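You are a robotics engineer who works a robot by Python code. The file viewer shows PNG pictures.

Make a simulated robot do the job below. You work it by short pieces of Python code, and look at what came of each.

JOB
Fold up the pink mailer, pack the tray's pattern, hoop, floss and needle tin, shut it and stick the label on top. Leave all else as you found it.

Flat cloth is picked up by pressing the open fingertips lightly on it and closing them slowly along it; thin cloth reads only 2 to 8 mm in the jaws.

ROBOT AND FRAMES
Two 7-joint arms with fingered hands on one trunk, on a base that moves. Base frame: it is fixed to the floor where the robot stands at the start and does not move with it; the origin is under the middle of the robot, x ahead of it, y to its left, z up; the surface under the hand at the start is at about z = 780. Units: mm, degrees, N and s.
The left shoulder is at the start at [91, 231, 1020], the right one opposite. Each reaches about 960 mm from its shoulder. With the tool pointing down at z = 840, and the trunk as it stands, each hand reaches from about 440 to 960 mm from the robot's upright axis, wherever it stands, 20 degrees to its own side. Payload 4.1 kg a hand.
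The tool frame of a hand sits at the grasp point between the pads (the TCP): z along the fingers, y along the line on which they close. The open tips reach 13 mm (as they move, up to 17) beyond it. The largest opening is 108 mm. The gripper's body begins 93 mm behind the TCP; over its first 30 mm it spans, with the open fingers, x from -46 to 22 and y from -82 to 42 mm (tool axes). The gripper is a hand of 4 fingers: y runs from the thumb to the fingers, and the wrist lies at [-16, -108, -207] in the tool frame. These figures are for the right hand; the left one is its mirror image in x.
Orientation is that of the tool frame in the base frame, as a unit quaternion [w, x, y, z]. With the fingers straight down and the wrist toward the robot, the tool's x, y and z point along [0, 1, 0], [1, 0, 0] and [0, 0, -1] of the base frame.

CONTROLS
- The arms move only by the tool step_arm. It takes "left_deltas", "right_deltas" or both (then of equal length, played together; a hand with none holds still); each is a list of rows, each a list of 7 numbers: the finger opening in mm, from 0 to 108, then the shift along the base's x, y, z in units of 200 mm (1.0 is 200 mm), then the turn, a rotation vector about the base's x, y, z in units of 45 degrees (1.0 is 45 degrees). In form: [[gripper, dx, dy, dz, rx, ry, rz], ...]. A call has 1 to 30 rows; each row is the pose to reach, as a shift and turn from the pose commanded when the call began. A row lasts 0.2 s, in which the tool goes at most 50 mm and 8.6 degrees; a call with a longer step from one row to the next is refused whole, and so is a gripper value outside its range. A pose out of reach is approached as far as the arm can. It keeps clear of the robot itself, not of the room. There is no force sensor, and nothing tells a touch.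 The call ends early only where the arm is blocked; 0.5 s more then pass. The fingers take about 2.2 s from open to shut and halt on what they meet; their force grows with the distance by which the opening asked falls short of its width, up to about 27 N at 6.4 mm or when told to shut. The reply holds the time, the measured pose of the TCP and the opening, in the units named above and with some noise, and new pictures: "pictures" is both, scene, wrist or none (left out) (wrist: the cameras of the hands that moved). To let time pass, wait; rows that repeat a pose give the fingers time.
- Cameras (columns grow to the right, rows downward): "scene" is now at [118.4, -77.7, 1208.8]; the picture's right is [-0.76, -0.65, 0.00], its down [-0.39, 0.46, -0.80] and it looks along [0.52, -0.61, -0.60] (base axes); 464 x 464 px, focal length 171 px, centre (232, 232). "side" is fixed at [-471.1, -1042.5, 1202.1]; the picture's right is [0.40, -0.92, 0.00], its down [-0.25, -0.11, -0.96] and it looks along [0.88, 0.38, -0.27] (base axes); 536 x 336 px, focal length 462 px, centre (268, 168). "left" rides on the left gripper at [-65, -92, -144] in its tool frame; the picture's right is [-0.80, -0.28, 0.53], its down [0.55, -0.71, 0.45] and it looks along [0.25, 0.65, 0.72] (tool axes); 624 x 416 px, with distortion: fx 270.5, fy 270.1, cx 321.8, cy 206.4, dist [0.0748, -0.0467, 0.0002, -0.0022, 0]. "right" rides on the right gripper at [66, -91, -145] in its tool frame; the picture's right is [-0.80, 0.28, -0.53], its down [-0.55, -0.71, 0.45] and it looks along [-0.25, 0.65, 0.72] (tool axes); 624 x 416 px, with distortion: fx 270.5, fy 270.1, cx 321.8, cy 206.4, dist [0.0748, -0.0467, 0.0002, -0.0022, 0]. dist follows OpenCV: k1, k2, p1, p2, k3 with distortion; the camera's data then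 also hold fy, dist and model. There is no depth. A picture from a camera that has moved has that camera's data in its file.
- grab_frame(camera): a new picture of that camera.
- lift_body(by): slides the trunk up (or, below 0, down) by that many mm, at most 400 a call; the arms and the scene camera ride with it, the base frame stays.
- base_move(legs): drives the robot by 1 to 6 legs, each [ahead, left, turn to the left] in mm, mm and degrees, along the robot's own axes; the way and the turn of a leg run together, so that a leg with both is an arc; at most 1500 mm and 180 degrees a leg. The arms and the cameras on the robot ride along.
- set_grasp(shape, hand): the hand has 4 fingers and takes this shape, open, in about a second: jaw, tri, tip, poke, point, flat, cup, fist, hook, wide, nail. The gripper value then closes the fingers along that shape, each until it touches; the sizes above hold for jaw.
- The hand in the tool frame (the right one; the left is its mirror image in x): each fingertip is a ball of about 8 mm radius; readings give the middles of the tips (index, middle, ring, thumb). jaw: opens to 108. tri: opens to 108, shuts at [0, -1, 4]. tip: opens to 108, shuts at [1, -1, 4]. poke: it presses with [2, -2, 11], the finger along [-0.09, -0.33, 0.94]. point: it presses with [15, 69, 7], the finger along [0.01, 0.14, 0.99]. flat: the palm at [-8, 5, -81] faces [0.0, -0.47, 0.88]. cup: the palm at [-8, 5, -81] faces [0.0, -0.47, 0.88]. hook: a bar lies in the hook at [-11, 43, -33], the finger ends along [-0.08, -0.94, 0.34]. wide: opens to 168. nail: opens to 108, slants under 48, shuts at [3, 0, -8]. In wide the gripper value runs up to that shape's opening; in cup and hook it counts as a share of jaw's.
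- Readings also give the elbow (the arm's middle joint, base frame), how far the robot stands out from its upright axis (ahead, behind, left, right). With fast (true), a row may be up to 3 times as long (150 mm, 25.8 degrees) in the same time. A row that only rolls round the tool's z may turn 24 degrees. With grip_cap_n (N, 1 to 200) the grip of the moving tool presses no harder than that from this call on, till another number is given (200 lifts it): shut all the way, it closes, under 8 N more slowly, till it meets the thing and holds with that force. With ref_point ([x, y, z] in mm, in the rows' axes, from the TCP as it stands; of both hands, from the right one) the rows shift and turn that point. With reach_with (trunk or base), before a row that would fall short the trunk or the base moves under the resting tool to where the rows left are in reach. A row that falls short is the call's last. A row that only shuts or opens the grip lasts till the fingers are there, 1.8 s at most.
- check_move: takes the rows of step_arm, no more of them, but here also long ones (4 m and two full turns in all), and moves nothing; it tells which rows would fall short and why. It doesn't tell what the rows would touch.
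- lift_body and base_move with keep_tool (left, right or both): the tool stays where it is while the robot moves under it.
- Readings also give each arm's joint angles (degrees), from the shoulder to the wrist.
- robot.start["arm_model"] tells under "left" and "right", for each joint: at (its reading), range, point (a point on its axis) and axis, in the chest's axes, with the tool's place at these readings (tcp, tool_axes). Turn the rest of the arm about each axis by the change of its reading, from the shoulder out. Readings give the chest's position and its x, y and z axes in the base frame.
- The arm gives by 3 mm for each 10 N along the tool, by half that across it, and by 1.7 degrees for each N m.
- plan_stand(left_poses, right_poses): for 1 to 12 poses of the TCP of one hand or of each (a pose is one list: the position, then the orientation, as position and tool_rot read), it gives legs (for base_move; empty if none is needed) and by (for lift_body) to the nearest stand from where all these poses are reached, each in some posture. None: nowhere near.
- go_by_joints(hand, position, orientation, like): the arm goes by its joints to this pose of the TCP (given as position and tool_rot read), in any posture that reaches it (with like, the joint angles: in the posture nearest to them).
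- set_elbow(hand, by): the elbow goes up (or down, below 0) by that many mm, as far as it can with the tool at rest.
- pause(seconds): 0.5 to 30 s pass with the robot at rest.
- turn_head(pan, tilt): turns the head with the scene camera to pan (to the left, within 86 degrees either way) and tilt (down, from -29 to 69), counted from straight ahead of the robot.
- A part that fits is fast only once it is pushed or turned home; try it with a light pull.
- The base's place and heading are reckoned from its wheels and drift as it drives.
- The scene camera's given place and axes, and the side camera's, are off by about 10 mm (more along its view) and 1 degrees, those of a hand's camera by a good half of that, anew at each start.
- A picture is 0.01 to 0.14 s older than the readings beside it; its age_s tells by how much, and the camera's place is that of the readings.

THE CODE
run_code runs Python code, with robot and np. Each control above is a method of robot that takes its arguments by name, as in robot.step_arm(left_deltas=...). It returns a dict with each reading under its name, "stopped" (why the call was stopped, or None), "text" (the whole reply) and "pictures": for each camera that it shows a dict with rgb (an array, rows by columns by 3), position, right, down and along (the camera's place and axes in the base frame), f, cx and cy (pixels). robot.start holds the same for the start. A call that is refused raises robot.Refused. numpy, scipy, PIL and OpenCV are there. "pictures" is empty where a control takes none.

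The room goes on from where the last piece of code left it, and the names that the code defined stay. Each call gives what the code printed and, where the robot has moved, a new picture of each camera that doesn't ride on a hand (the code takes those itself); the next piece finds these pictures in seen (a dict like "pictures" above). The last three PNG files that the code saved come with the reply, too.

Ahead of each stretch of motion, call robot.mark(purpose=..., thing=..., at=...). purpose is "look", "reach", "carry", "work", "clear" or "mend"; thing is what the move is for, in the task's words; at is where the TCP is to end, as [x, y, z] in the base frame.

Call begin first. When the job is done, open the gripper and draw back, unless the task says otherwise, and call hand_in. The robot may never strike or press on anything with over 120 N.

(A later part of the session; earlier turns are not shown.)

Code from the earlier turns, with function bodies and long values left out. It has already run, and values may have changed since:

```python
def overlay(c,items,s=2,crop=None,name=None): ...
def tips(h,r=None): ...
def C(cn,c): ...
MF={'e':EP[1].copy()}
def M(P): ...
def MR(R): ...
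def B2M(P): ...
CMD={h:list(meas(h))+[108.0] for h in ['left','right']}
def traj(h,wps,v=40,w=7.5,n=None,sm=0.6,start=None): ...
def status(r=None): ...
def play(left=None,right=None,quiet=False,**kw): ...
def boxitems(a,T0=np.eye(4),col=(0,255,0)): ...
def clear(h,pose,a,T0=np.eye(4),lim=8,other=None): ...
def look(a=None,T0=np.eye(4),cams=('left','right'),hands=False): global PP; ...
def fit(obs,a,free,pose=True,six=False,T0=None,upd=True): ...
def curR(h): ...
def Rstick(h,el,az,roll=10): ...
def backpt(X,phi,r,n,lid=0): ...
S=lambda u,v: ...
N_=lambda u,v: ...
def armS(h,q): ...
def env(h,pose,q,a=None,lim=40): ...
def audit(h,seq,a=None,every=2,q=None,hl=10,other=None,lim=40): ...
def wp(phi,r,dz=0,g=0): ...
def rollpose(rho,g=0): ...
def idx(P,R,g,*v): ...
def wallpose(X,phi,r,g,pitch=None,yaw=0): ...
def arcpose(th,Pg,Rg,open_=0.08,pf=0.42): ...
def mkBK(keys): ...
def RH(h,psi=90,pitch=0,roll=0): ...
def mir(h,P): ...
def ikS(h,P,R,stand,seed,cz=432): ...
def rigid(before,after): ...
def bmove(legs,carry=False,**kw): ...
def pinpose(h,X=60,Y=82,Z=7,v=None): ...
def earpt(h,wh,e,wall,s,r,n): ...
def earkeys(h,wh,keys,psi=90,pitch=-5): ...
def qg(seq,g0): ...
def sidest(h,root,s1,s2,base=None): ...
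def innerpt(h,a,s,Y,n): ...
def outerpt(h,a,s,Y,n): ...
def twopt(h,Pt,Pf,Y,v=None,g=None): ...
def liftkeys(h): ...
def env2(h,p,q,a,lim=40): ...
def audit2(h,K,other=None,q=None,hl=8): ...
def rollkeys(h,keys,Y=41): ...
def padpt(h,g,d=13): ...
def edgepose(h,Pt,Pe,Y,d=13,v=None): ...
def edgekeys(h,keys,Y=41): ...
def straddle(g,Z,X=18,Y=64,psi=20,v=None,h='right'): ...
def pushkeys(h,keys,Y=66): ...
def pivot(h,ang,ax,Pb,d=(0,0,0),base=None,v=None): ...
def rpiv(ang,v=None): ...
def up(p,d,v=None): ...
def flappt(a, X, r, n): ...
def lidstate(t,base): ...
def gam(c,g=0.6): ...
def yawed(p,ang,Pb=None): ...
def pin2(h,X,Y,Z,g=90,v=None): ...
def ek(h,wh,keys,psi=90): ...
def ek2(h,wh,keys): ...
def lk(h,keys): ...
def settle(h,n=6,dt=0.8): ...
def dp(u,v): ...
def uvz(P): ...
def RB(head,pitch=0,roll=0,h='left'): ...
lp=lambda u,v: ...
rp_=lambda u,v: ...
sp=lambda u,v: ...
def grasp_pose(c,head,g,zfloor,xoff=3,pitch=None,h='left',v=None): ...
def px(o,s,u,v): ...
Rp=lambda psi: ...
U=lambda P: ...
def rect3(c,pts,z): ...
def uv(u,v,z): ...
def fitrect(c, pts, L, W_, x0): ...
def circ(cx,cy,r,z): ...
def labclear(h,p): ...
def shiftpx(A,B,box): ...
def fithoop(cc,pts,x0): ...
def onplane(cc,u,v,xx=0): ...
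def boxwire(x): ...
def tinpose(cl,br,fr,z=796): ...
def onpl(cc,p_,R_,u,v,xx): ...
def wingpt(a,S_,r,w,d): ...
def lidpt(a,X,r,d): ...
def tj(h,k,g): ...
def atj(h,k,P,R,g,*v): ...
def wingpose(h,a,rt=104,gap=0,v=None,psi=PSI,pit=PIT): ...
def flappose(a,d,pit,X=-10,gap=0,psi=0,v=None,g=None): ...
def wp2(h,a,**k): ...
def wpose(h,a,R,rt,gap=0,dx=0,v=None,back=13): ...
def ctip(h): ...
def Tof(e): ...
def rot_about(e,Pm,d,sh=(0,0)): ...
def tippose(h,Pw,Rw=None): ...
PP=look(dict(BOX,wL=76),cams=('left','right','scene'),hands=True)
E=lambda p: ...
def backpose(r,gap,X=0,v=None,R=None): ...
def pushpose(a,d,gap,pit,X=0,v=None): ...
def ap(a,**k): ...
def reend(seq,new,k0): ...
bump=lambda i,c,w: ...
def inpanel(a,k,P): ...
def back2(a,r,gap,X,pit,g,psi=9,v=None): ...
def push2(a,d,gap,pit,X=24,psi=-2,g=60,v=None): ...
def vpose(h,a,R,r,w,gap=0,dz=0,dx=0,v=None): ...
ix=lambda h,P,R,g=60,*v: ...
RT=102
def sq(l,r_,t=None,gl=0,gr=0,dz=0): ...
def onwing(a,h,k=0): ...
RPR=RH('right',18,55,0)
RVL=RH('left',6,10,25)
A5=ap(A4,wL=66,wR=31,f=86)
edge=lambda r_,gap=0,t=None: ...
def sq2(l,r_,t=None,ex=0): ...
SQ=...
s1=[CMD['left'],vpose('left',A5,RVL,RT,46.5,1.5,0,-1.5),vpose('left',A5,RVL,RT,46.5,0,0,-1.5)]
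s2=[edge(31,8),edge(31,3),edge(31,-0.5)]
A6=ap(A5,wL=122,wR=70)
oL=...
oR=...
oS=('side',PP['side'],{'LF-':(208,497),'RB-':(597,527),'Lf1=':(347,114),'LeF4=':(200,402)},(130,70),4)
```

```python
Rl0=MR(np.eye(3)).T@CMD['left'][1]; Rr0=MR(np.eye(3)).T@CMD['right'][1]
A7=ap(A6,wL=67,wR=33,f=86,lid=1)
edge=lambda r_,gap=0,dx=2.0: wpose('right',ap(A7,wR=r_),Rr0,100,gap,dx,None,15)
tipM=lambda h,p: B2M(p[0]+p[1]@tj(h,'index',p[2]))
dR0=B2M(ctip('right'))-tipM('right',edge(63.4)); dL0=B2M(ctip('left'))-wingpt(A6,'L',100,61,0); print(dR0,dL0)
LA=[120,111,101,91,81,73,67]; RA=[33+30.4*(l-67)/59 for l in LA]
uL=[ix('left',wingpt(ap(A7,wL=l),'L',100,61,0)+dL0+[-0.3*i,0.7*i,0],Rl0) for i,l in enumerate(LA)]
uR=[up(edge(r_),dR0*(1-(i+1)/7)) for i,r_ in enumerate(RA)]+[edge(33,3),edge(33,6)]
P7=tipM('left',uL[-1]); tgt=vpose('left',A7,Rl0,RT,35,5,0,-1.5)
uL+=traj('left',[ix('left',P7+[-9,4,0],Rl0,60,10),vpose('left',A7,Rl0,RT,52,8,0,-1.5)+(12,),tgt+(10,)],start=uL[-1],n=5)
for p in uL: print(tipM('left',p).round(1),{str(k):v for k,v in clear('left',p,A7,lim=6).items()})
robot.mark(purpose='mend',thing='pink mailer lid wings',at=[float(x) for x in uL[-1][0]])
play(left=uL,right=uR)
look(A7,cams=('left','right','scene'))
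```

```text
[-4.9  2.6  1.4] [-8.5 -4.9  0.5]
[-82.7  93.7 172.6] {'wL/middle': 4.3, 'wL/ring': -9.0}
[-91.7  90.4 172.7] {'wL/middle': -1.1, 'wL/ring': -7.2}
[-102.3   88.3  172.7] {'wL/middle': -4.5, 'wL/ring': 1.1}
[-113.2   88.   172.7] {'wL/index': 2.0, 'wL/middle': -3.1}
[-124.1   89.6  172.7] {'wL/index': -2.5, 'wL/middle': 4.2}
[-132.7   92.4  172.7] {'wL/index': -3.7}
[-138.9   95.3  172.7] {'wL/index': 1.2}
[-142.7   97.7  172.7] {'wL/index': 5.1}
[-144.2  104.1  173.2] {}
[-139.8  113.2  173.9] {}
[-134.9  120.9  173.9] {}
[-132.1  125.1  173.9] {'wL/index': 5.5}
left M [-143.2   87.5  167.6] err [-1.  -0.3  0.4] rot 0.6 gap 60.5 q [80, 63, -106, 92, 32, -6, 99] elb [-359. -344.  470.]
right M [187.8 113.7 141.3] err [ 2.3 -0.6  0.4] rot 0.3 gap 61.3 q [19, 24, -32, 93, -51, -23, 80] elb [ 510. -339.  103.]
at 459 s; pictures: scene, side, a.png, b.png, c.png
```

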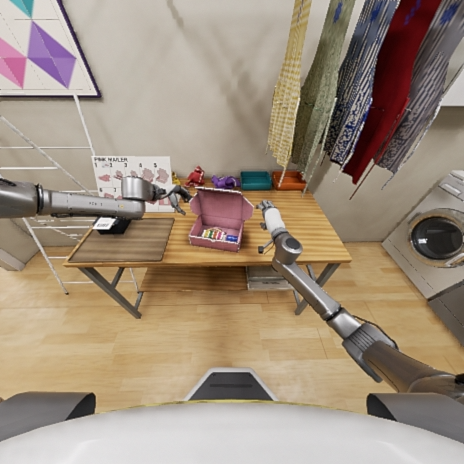

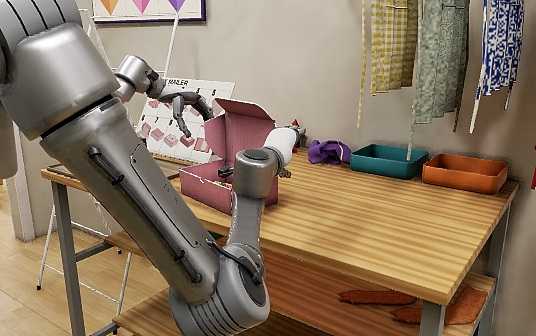

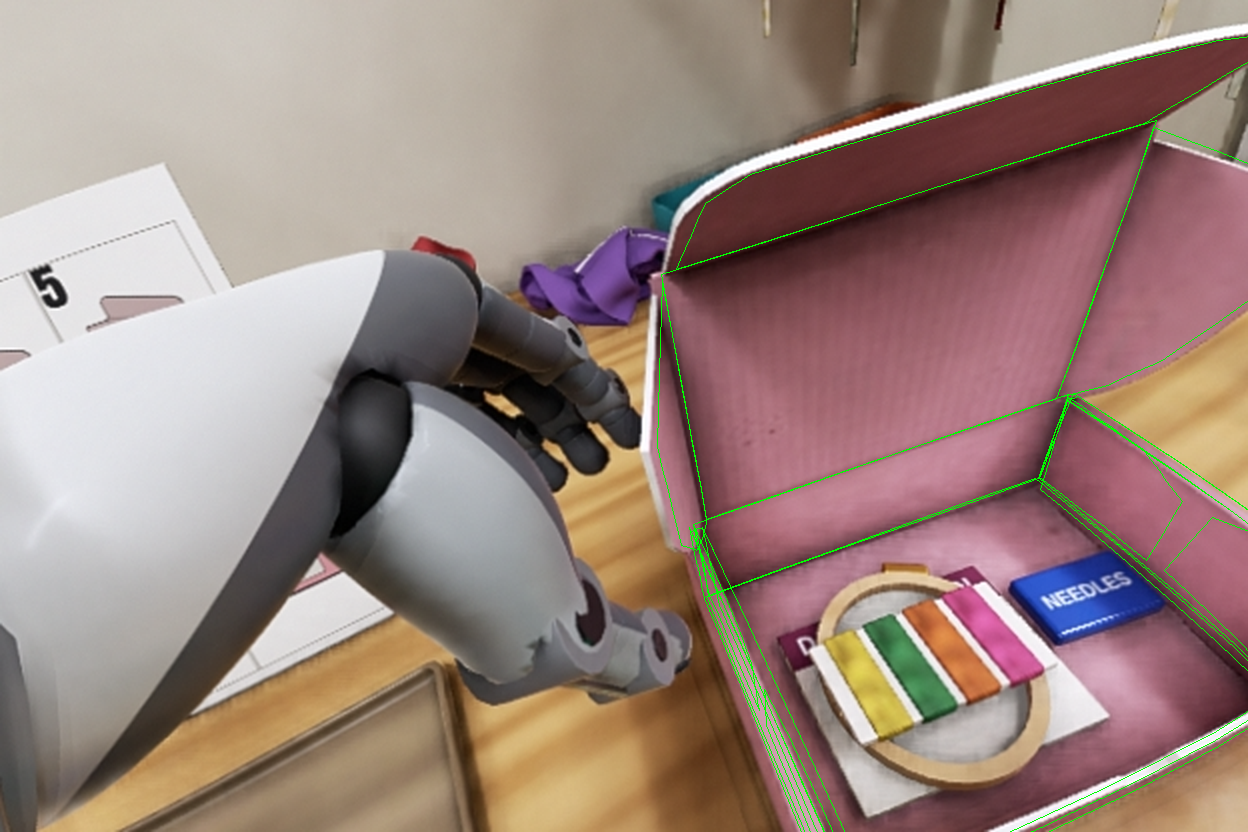

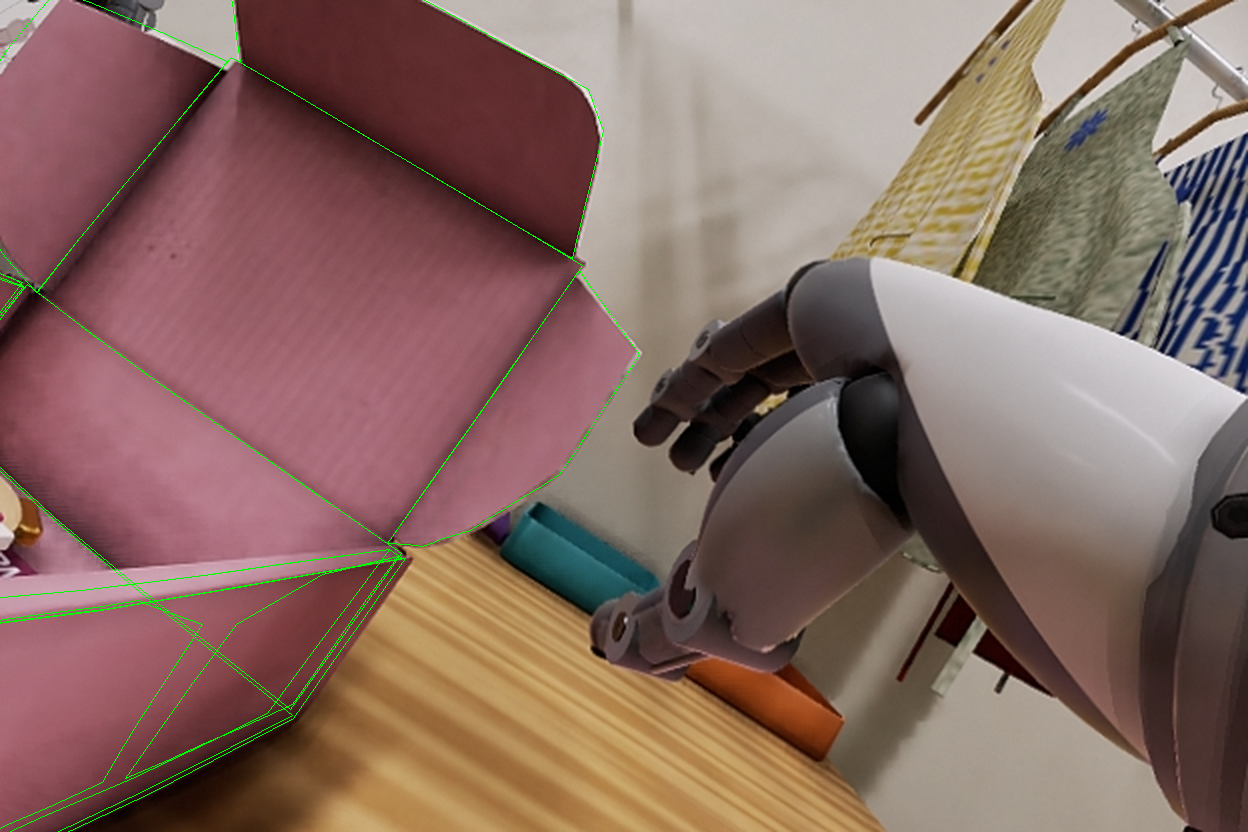

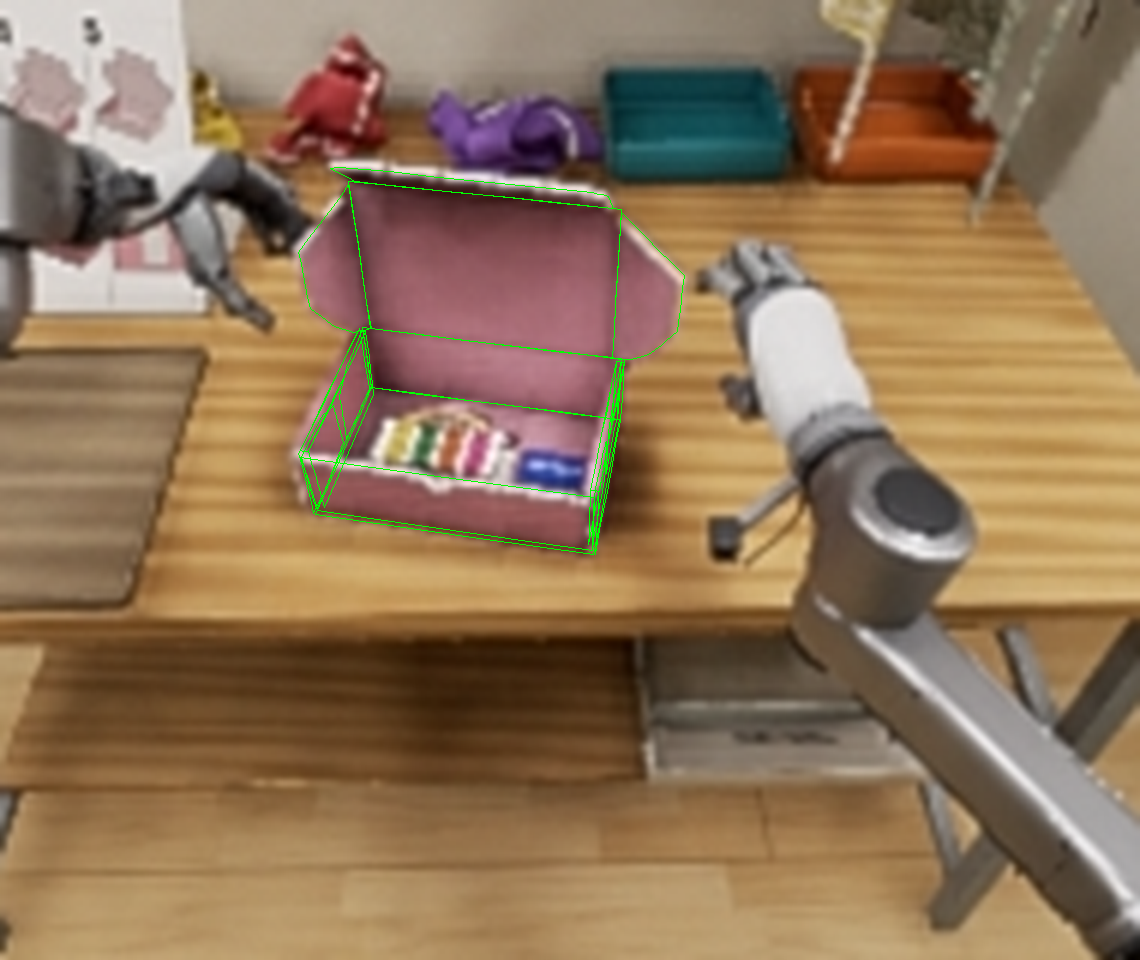

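```python
look(None,cams=('left','right','side'))
oL=('left',PP['left'],{'Lw2=':(645,450),'Lw1=':(668,545),'Lw3=':(655,295),'Rw3':(1154,140),'Rw0':(1063,399)},(0,0),2)
oR=('right',PP['right'],{'Rw3':(578,274),'Rw2=':(641,353),'Rw1=':(562,475),'Lw3':(227,70),'Lw0':(40,294),'Rw0':(388,546),'RoB-':(413,560),'Rf0':(574,257),'Lf0':(241,62)},(0,0),2)
A8=dict(A7)
fit([oL,oR],A8,['lid','wL','wR'])
for h in ('left','right'): print(h,onwing(A8,h),B2M(tips(h)[0]).round(1),B2M(ctip(h)).round(1),clear(h,tuple(CMD[h]),A8,lim=12))
for c,nm in zip(['left','right','side'],['a.png','b.png','c.png']):
    overlay(C(c,PP[c]),boxitems(A8),2 if c!='side' else 4,None if c!='side' else (130,70,450,290),nm)
```

```text
pose [ 492.6 -452.6  -24.3] shift in M [-0.9  0.7] dth -0.5 {'lid': np.float64(1.2), 'wL': np.float64(63.1), 'wR': np.float64(32.3)} 
 rms 2.01 [(('left', 'Lw2='), [-0.6, -2.7]), (('left', 'Lw3='), [3.1, -5.6]), (('left', 'Rw3'), [2.7, -4.7]), (('right', 'Lw3'), [-0.5, -3.4])]
left {'w': np.float64(37.8), 'r': np.float64(101.1), 'n': np.float64(11.7)} [-132.2  123.4  172.9] [-132.3  123.3  173.9] {'wL/index': 2.6}
right {'w': np.float64(64.7), 'r': np.float64(97.4), 'n': np.float64(21.1)} [170.4 135.5 169.2] [167.3 134.6 169.8] {'wR/index': 7.3}
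at 459 s; pictures: a.png, b.png, c.png
```

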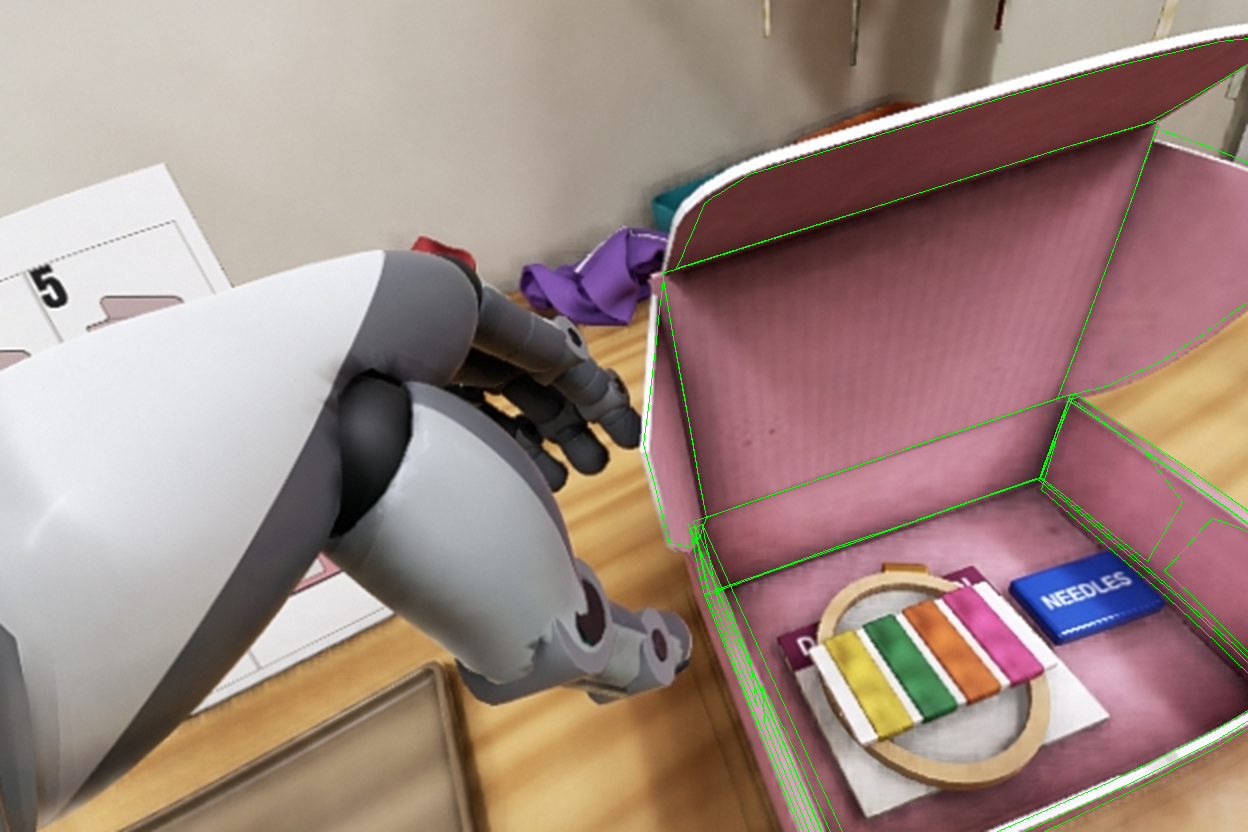

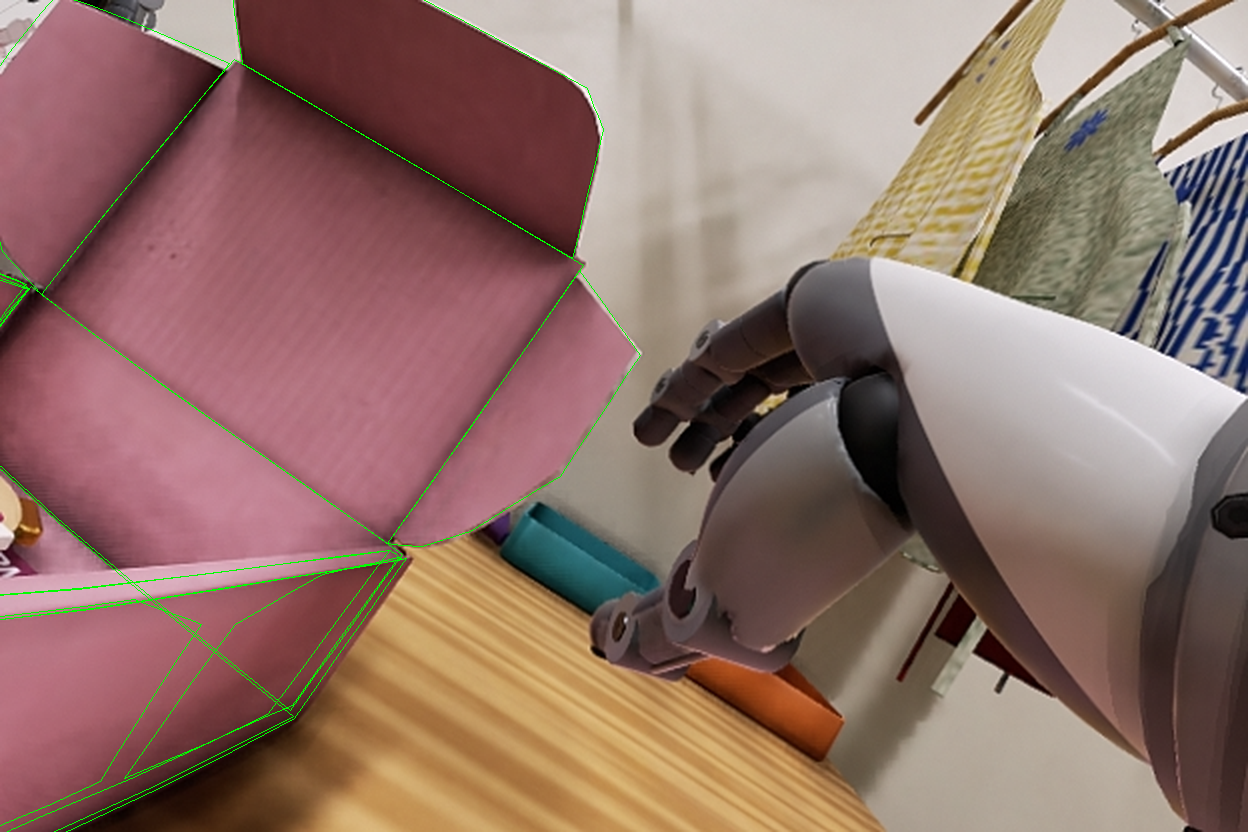

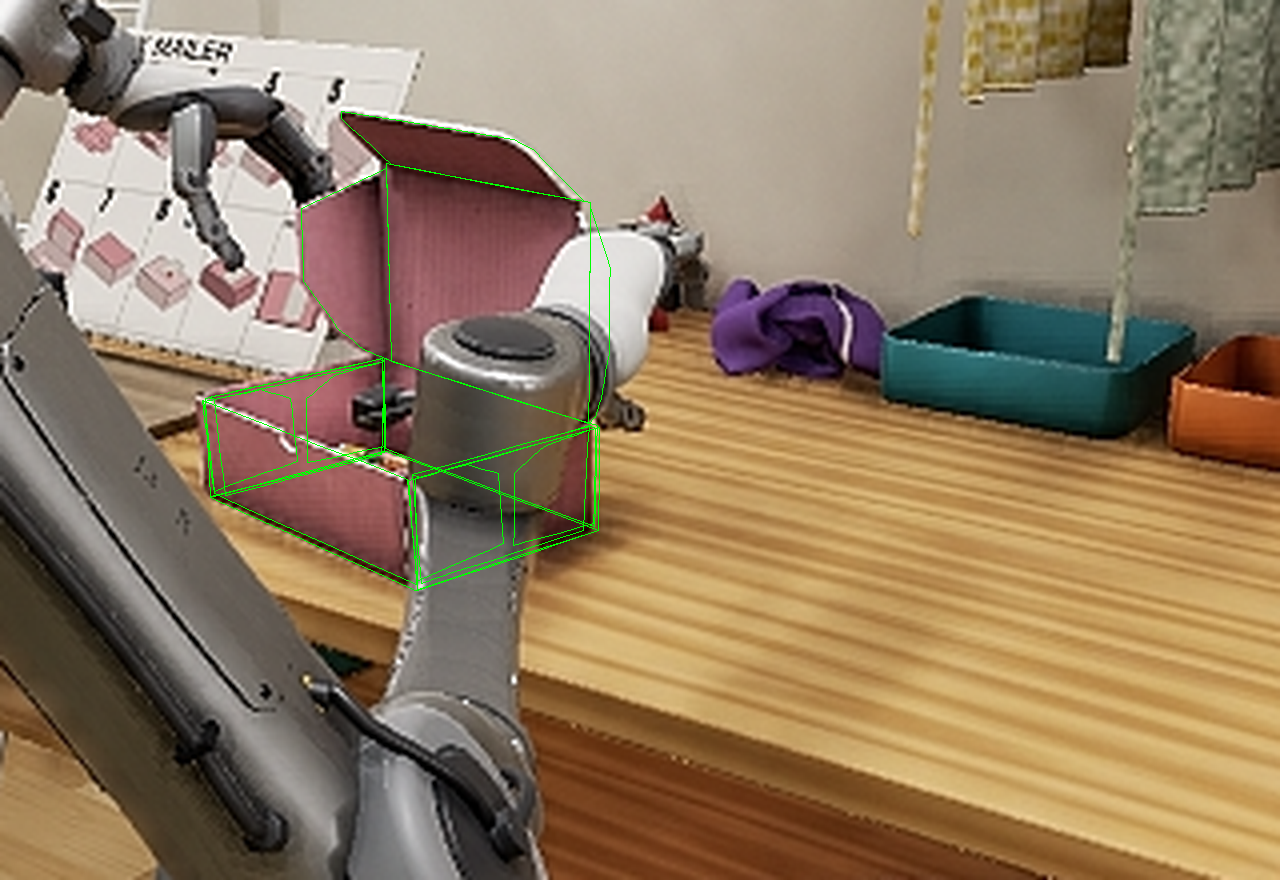

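```python
E0=MF['e'].copy(); WL0=CMD['left'][1].copy(); WR0=CMD['right'][1].copy()
def frame_at(s,dx=35,dy=0,dth=9,c=(0,110)):
    MF['e']=E0.copy(); Cb=M([c[0]+s*dx,c[1]+s*dy,0]); MF['e']=E0+[0,0,s*dth]; d=Cb-M([c[0],c[1],0]); MF['e']=MF['e']+[d[0],d[1],0]
def sq3(l,r_,s,t=None,ex=0,gl=0,gr=0):
    frame_at(s); a=ap(A8,wL=l,wR=r_,lid=A8['lid'] if t is None else t); Q=MR(np.eye(3)).T
    return vpose('left',a,Q@WL0,RT,32-8*np.radians(l-64),gl,0,-1.5),wpose('right',a,Q@WR0,100,gr,0.5-ex,None,15),a
SQ=[sq3(64,32.5,0,gl=1.5,gr=3),sq3(64,32.5,0,gl=0,gr=0)]+[sq3(l,r_,s,None,ex) for l,r_,s,ex in [(70,36,0,0.5),(78,41,0,1),(85,47,0,1),(91,54,0.03,1),(96,61,0.1,1.5),(99,68,0.22,1.5),(99,75,0.38,2),(100,82,0.56,2),(100,88,0.73,2),(101,93,0.87,2),(101,97,0.96,2),(101,98,1,2)]]
print([tipM('right',s[1]).round().tolist() for s in SQ]); print(MF)
robot.mark(purpose='work',thing='pink mailer lid wings',at=[float(x) for x in SQ[-1][1][0]])
play(left=[s[0] for s in SQ],right=[s[1] for s in SQ])
A9=SQ[-1][2]; look(A9,cams=('left','right','scene'))
```

```text
[[130.0, 113.0, 170.0], [127.0, 112.0, 170.0], [124.0, 109.0, 170.0], [120.0, 106.0, 170.0], [115.0, 102.0, 170.0], [110.0, 98.0, 170.0], [105.0, 96.0, 170.0], [103.0, 96.0, 170.0], [102.0, 97.0, 172.0], [102.0, 98.0, 172.0], [104.0, 100.0, 172.0], [104.0, 101.0, 172.0], [104.0, 102.0, 172.0], [105.0, 103.0, 172.0]]
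{'e': array([ 472.4, -500.7,  -15.3])}
left M [-126.1   88.5  166.6] err [-1.3  0.5 -0.5] rot 0.5 gap 60.4 q [78, 61, -101, 99, 24, -16, 106] elb [-452. -275.  453.]
right M [121.3  81.1 142.9] err [ 1.6  0.1 -0.2] rot 0.4 gap 60.8 q [20, 21, -34, 94, -50, -27, 77] elb [ 386. -404.   99.]
at 463 s; pictures: scene, side, a.png, b.png, c.png
```

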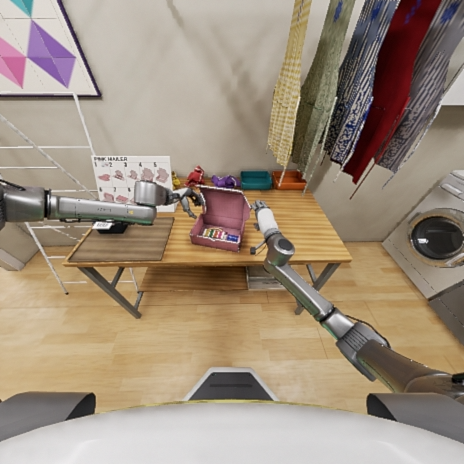

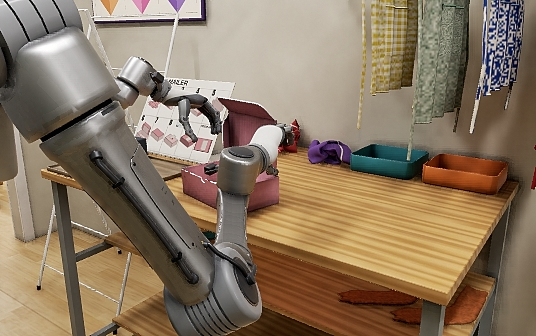

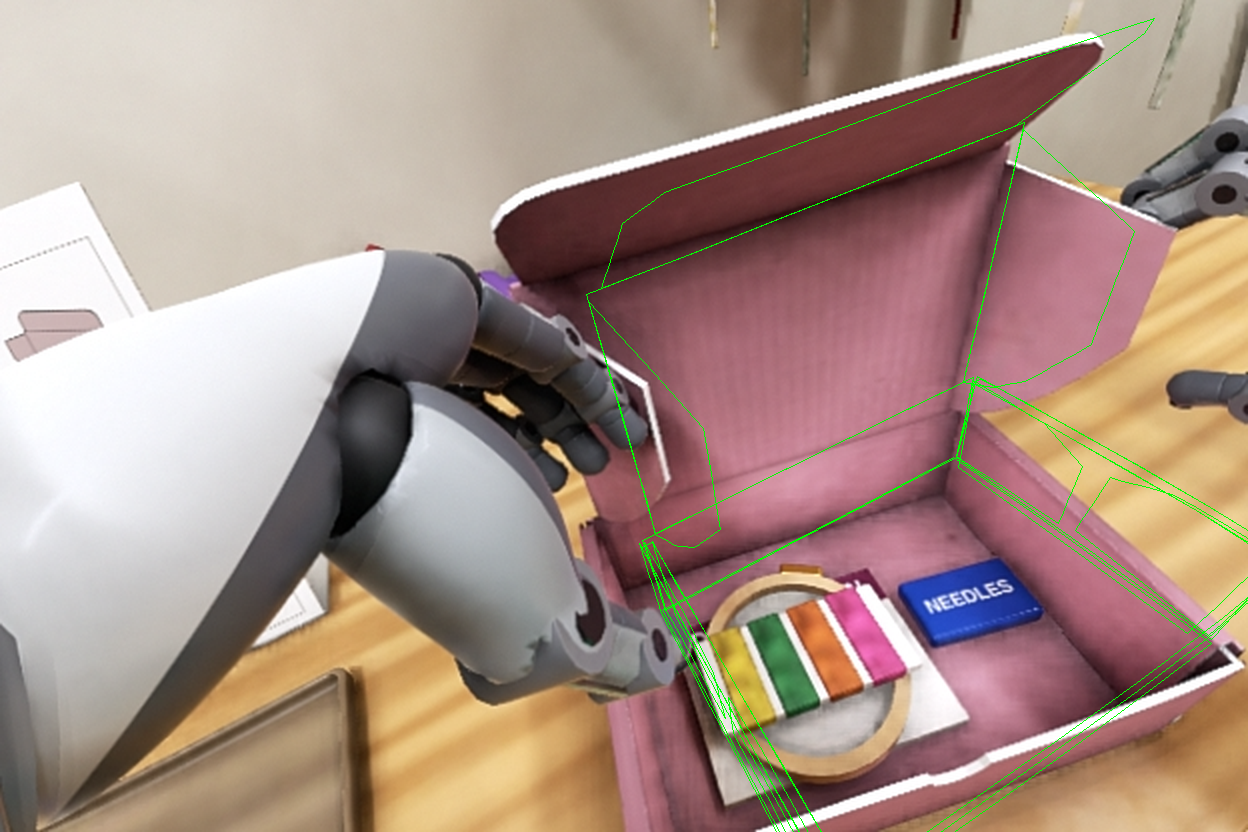

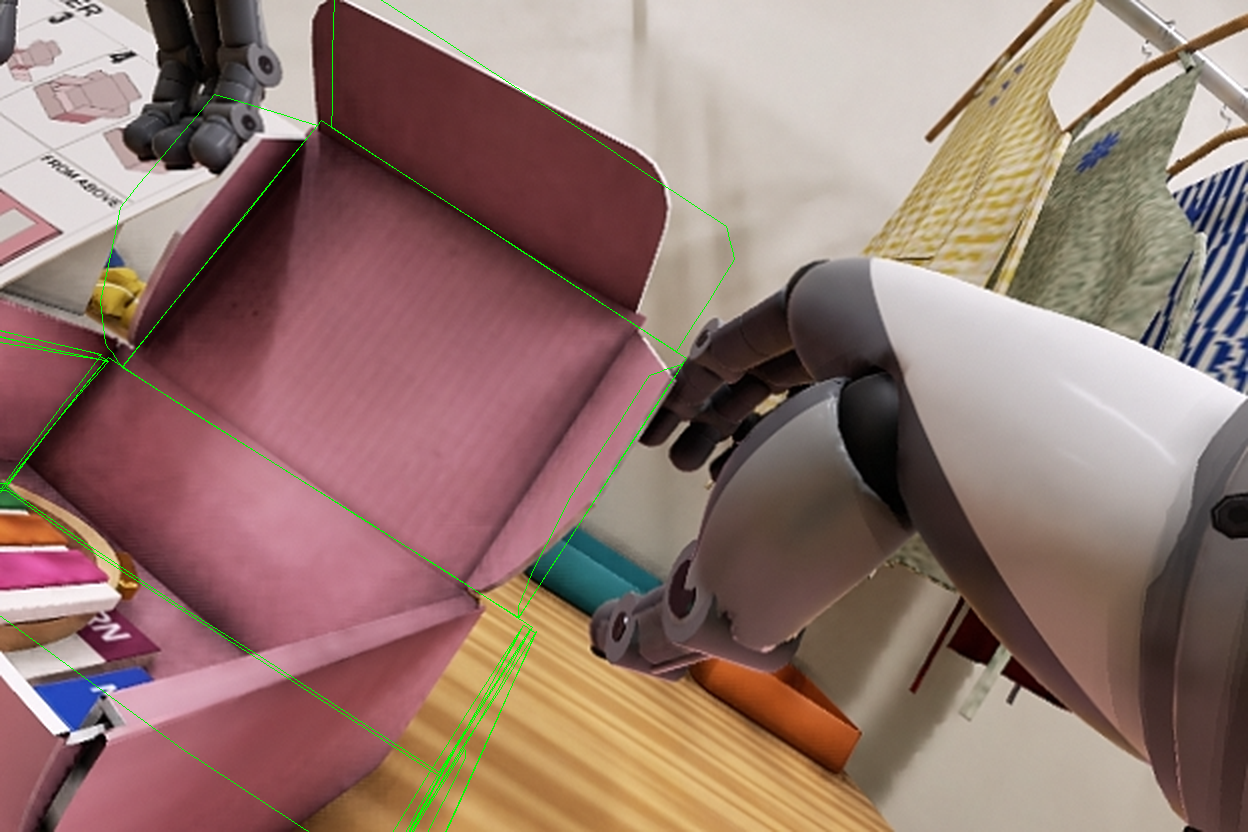

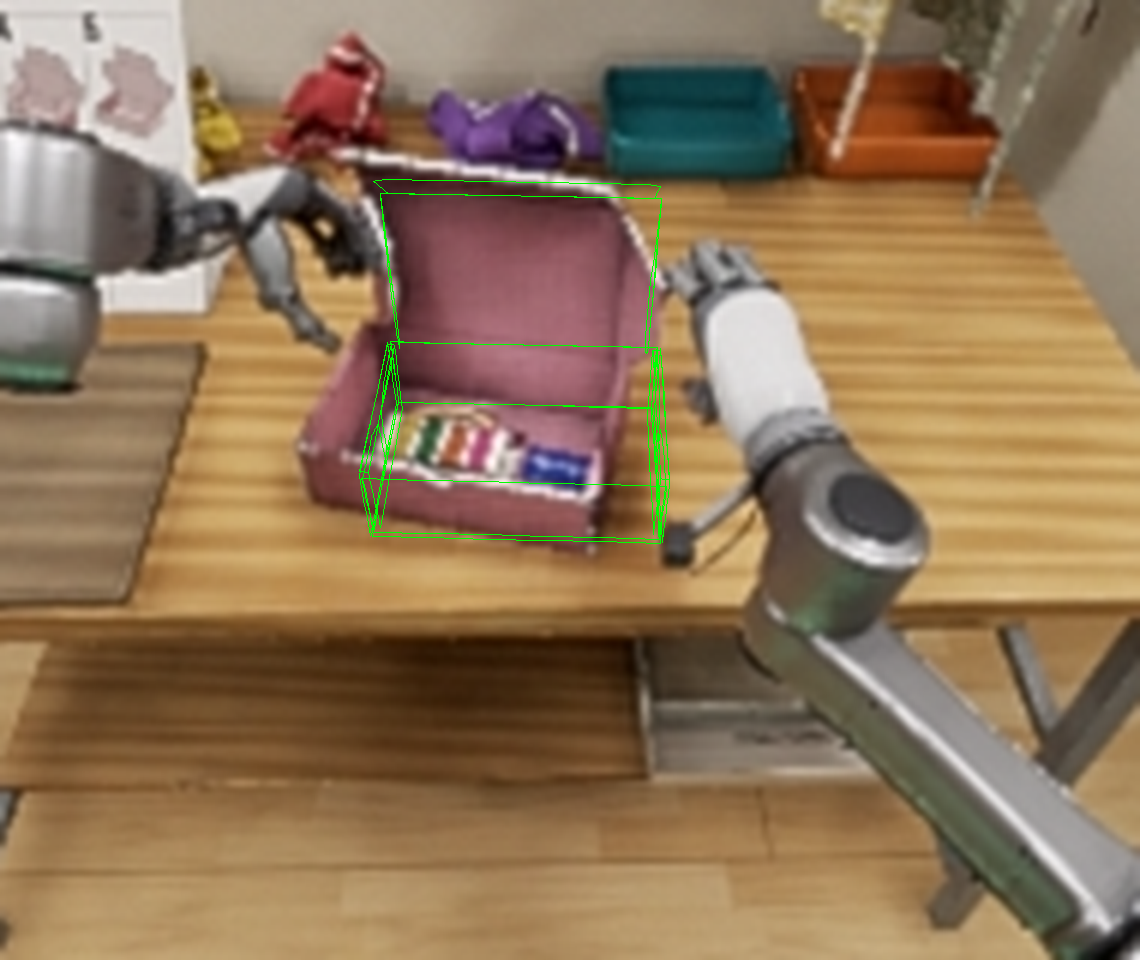

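```python
MF['e']=E0.copy()
look(None,cams=('left','right','side')); status()
```

```text
left M [-86.2  69.1 166.6] err [-1.4  0.3 -0.5] rot 0.5 gap 60.4 q [78, 61, -101, 99, 24, -16, 106] elb [-351. -341.  453.]
right M [159.3 100.4 142.9] err [ 1.5  0.3 -0.2] rot 0.4 gap 60.8 q [20, 21, -34, 94, -50, -27, 77] elb [ 497. -337.   99.]
at 463 s; pictures: a.png, b.png, c.png
```

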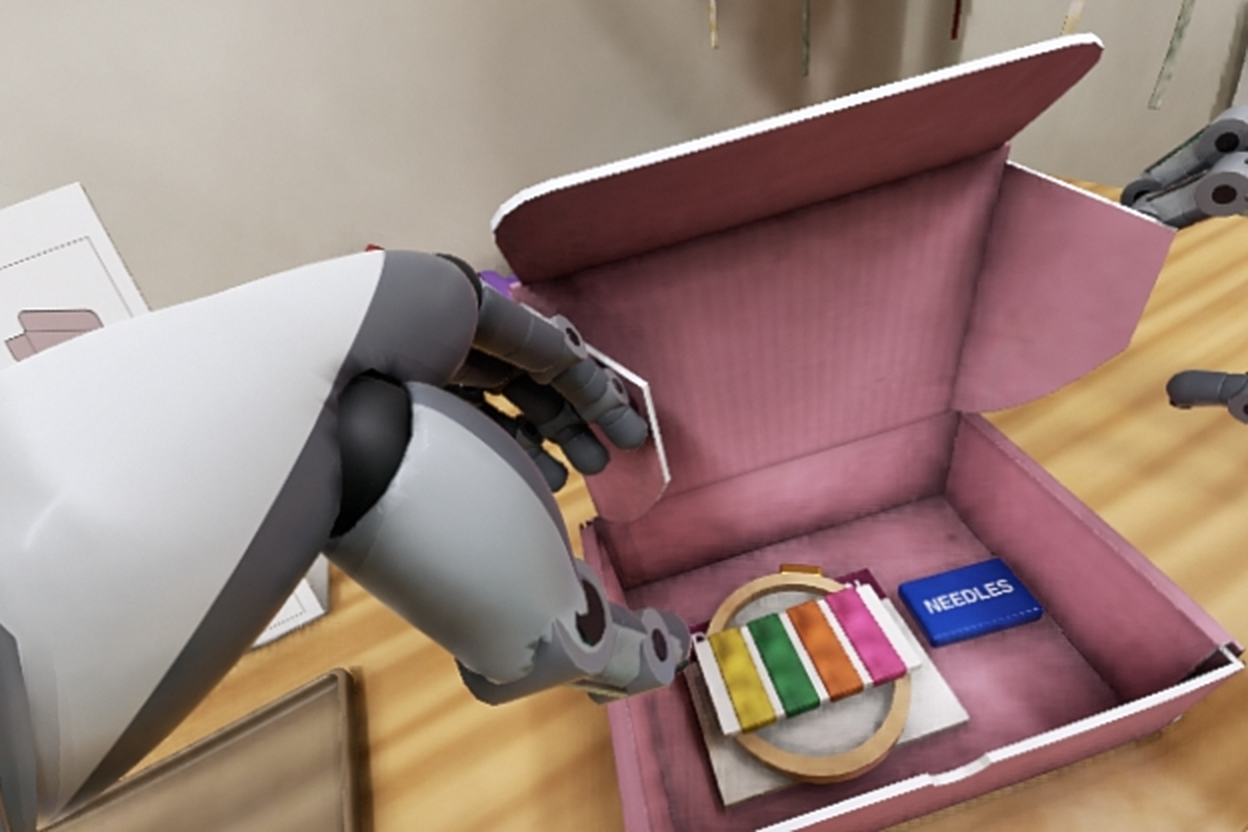

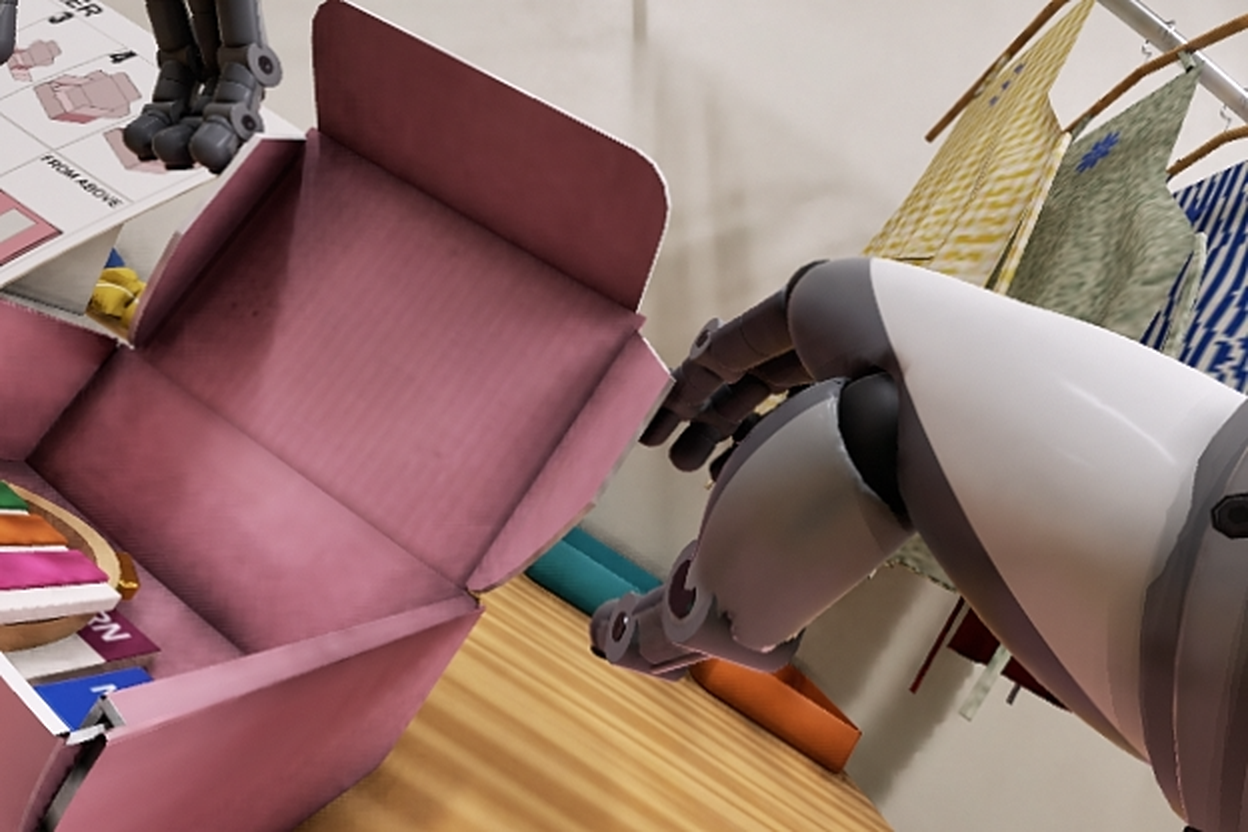

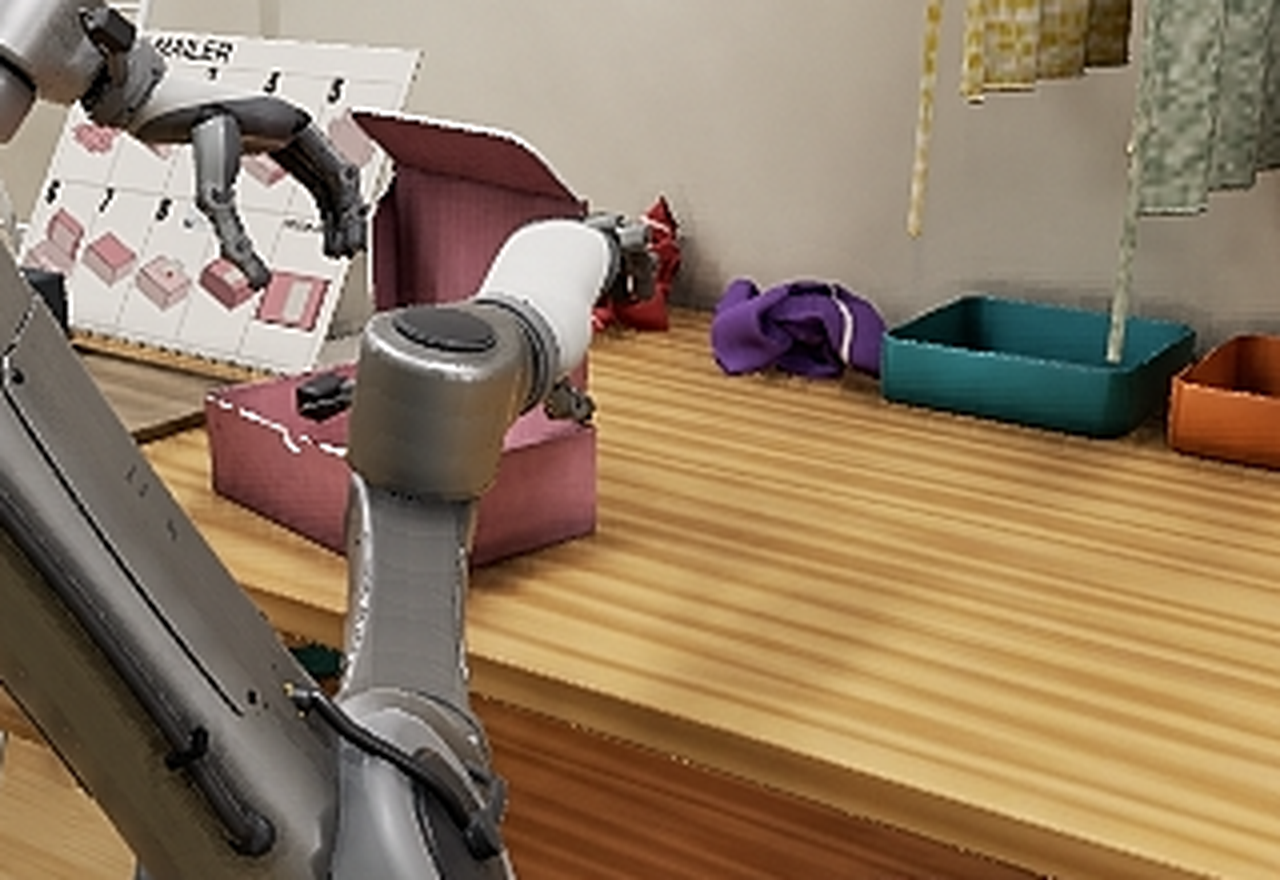

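```python
A10=ap(A8,wL=126,wR=55)
oL=('left',PP['left'],{'Lw2=':(645,385),'Lw1=':(668,482),'Rw2':(1174,233),'Rw1':(1131,346),'Rw3':(1007,160),'Rw0':(955,410),'Ln=':(932,778),'Rn=':(984,758),'ReF4=':(1240,664)},(0,0),2)
oR=('right',PP['right'],{'Rw3=':(640,333),'Rw2':(668,380),'Lw2=':(257,136),'Lw1=':(178,233),'Lw3':(304,139),'Lw0':(135,347),'Rw0':(466,588),'RoB-':(483,608),'Rf0':(636,311),'Lf0':(319,131),'ReF4=':(62,736)},(0,0),2)
oS=('side',PP['side'],{'LF-':(214,492),'RB-':(596,529),'Lf1=':(354,113),'LeF4=':(207,396)},(130,70),4)
fit([oL,oR,oS],A10,['lid','flap','wL','wR','f'])
for h in ('left','right'): print(h,onwing(A10,h),B2M(tips(h)[0]).round(1),B2M(ctip(h)).round(1),clear(h,tuple(CMD[h]),A10,lim=8))
from PIL import Image
Image.fromarray(PP['right']['rgb'][10:130,40:190]).resize((1200,960),Image.LANCZOS).save('a.png')
Image.fromarray(PP['left']['rgb'][140:260,250:400]).resize((1200,960),Image.LANCZOS).save('b.png')
overlay(C('right',PP['right']),boxitems(A10),2,None,'c.png')
```

```text
pose [ 495.2 -450.9  -26.7] shift in M [-2.6  1.7] dth -2.4 {'lid': np.float64(0.7), 'flap': np.float64(48.3), 'wL': np.float64(127.9), 'wR': np.float64(54.2), 'f': np.float64(86.2)} 
 rms 1.51 [(('left', 'Rw1'), [-2.8, 1.1]), (('left', 'Rn='), [3.1, -1.6]), (('right', 'Lw0'), [-3.0, 1.5]), (('right', 'Rw0'), [-2.0, 3.2]), (('right', 'Rf0'), [-2.0, 3.2])]
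left {'w': np.float64(55.1), 'r': np.float64(100.2), 'n': np.float64(11.2)} [-79.6 101.4 172.6] [-76.7 101.3 173.8] {'wL/index': 0.2}
right {'w': np.float64(43.9), 'r': np.float64(99.4), 'n': np.float64(11.6)} [139.8 123.9 171.4] [137.1 123.7 171.9] {'wR/index': -3.7}
at 463 s; pictures: a.png, b.png, c.png
```

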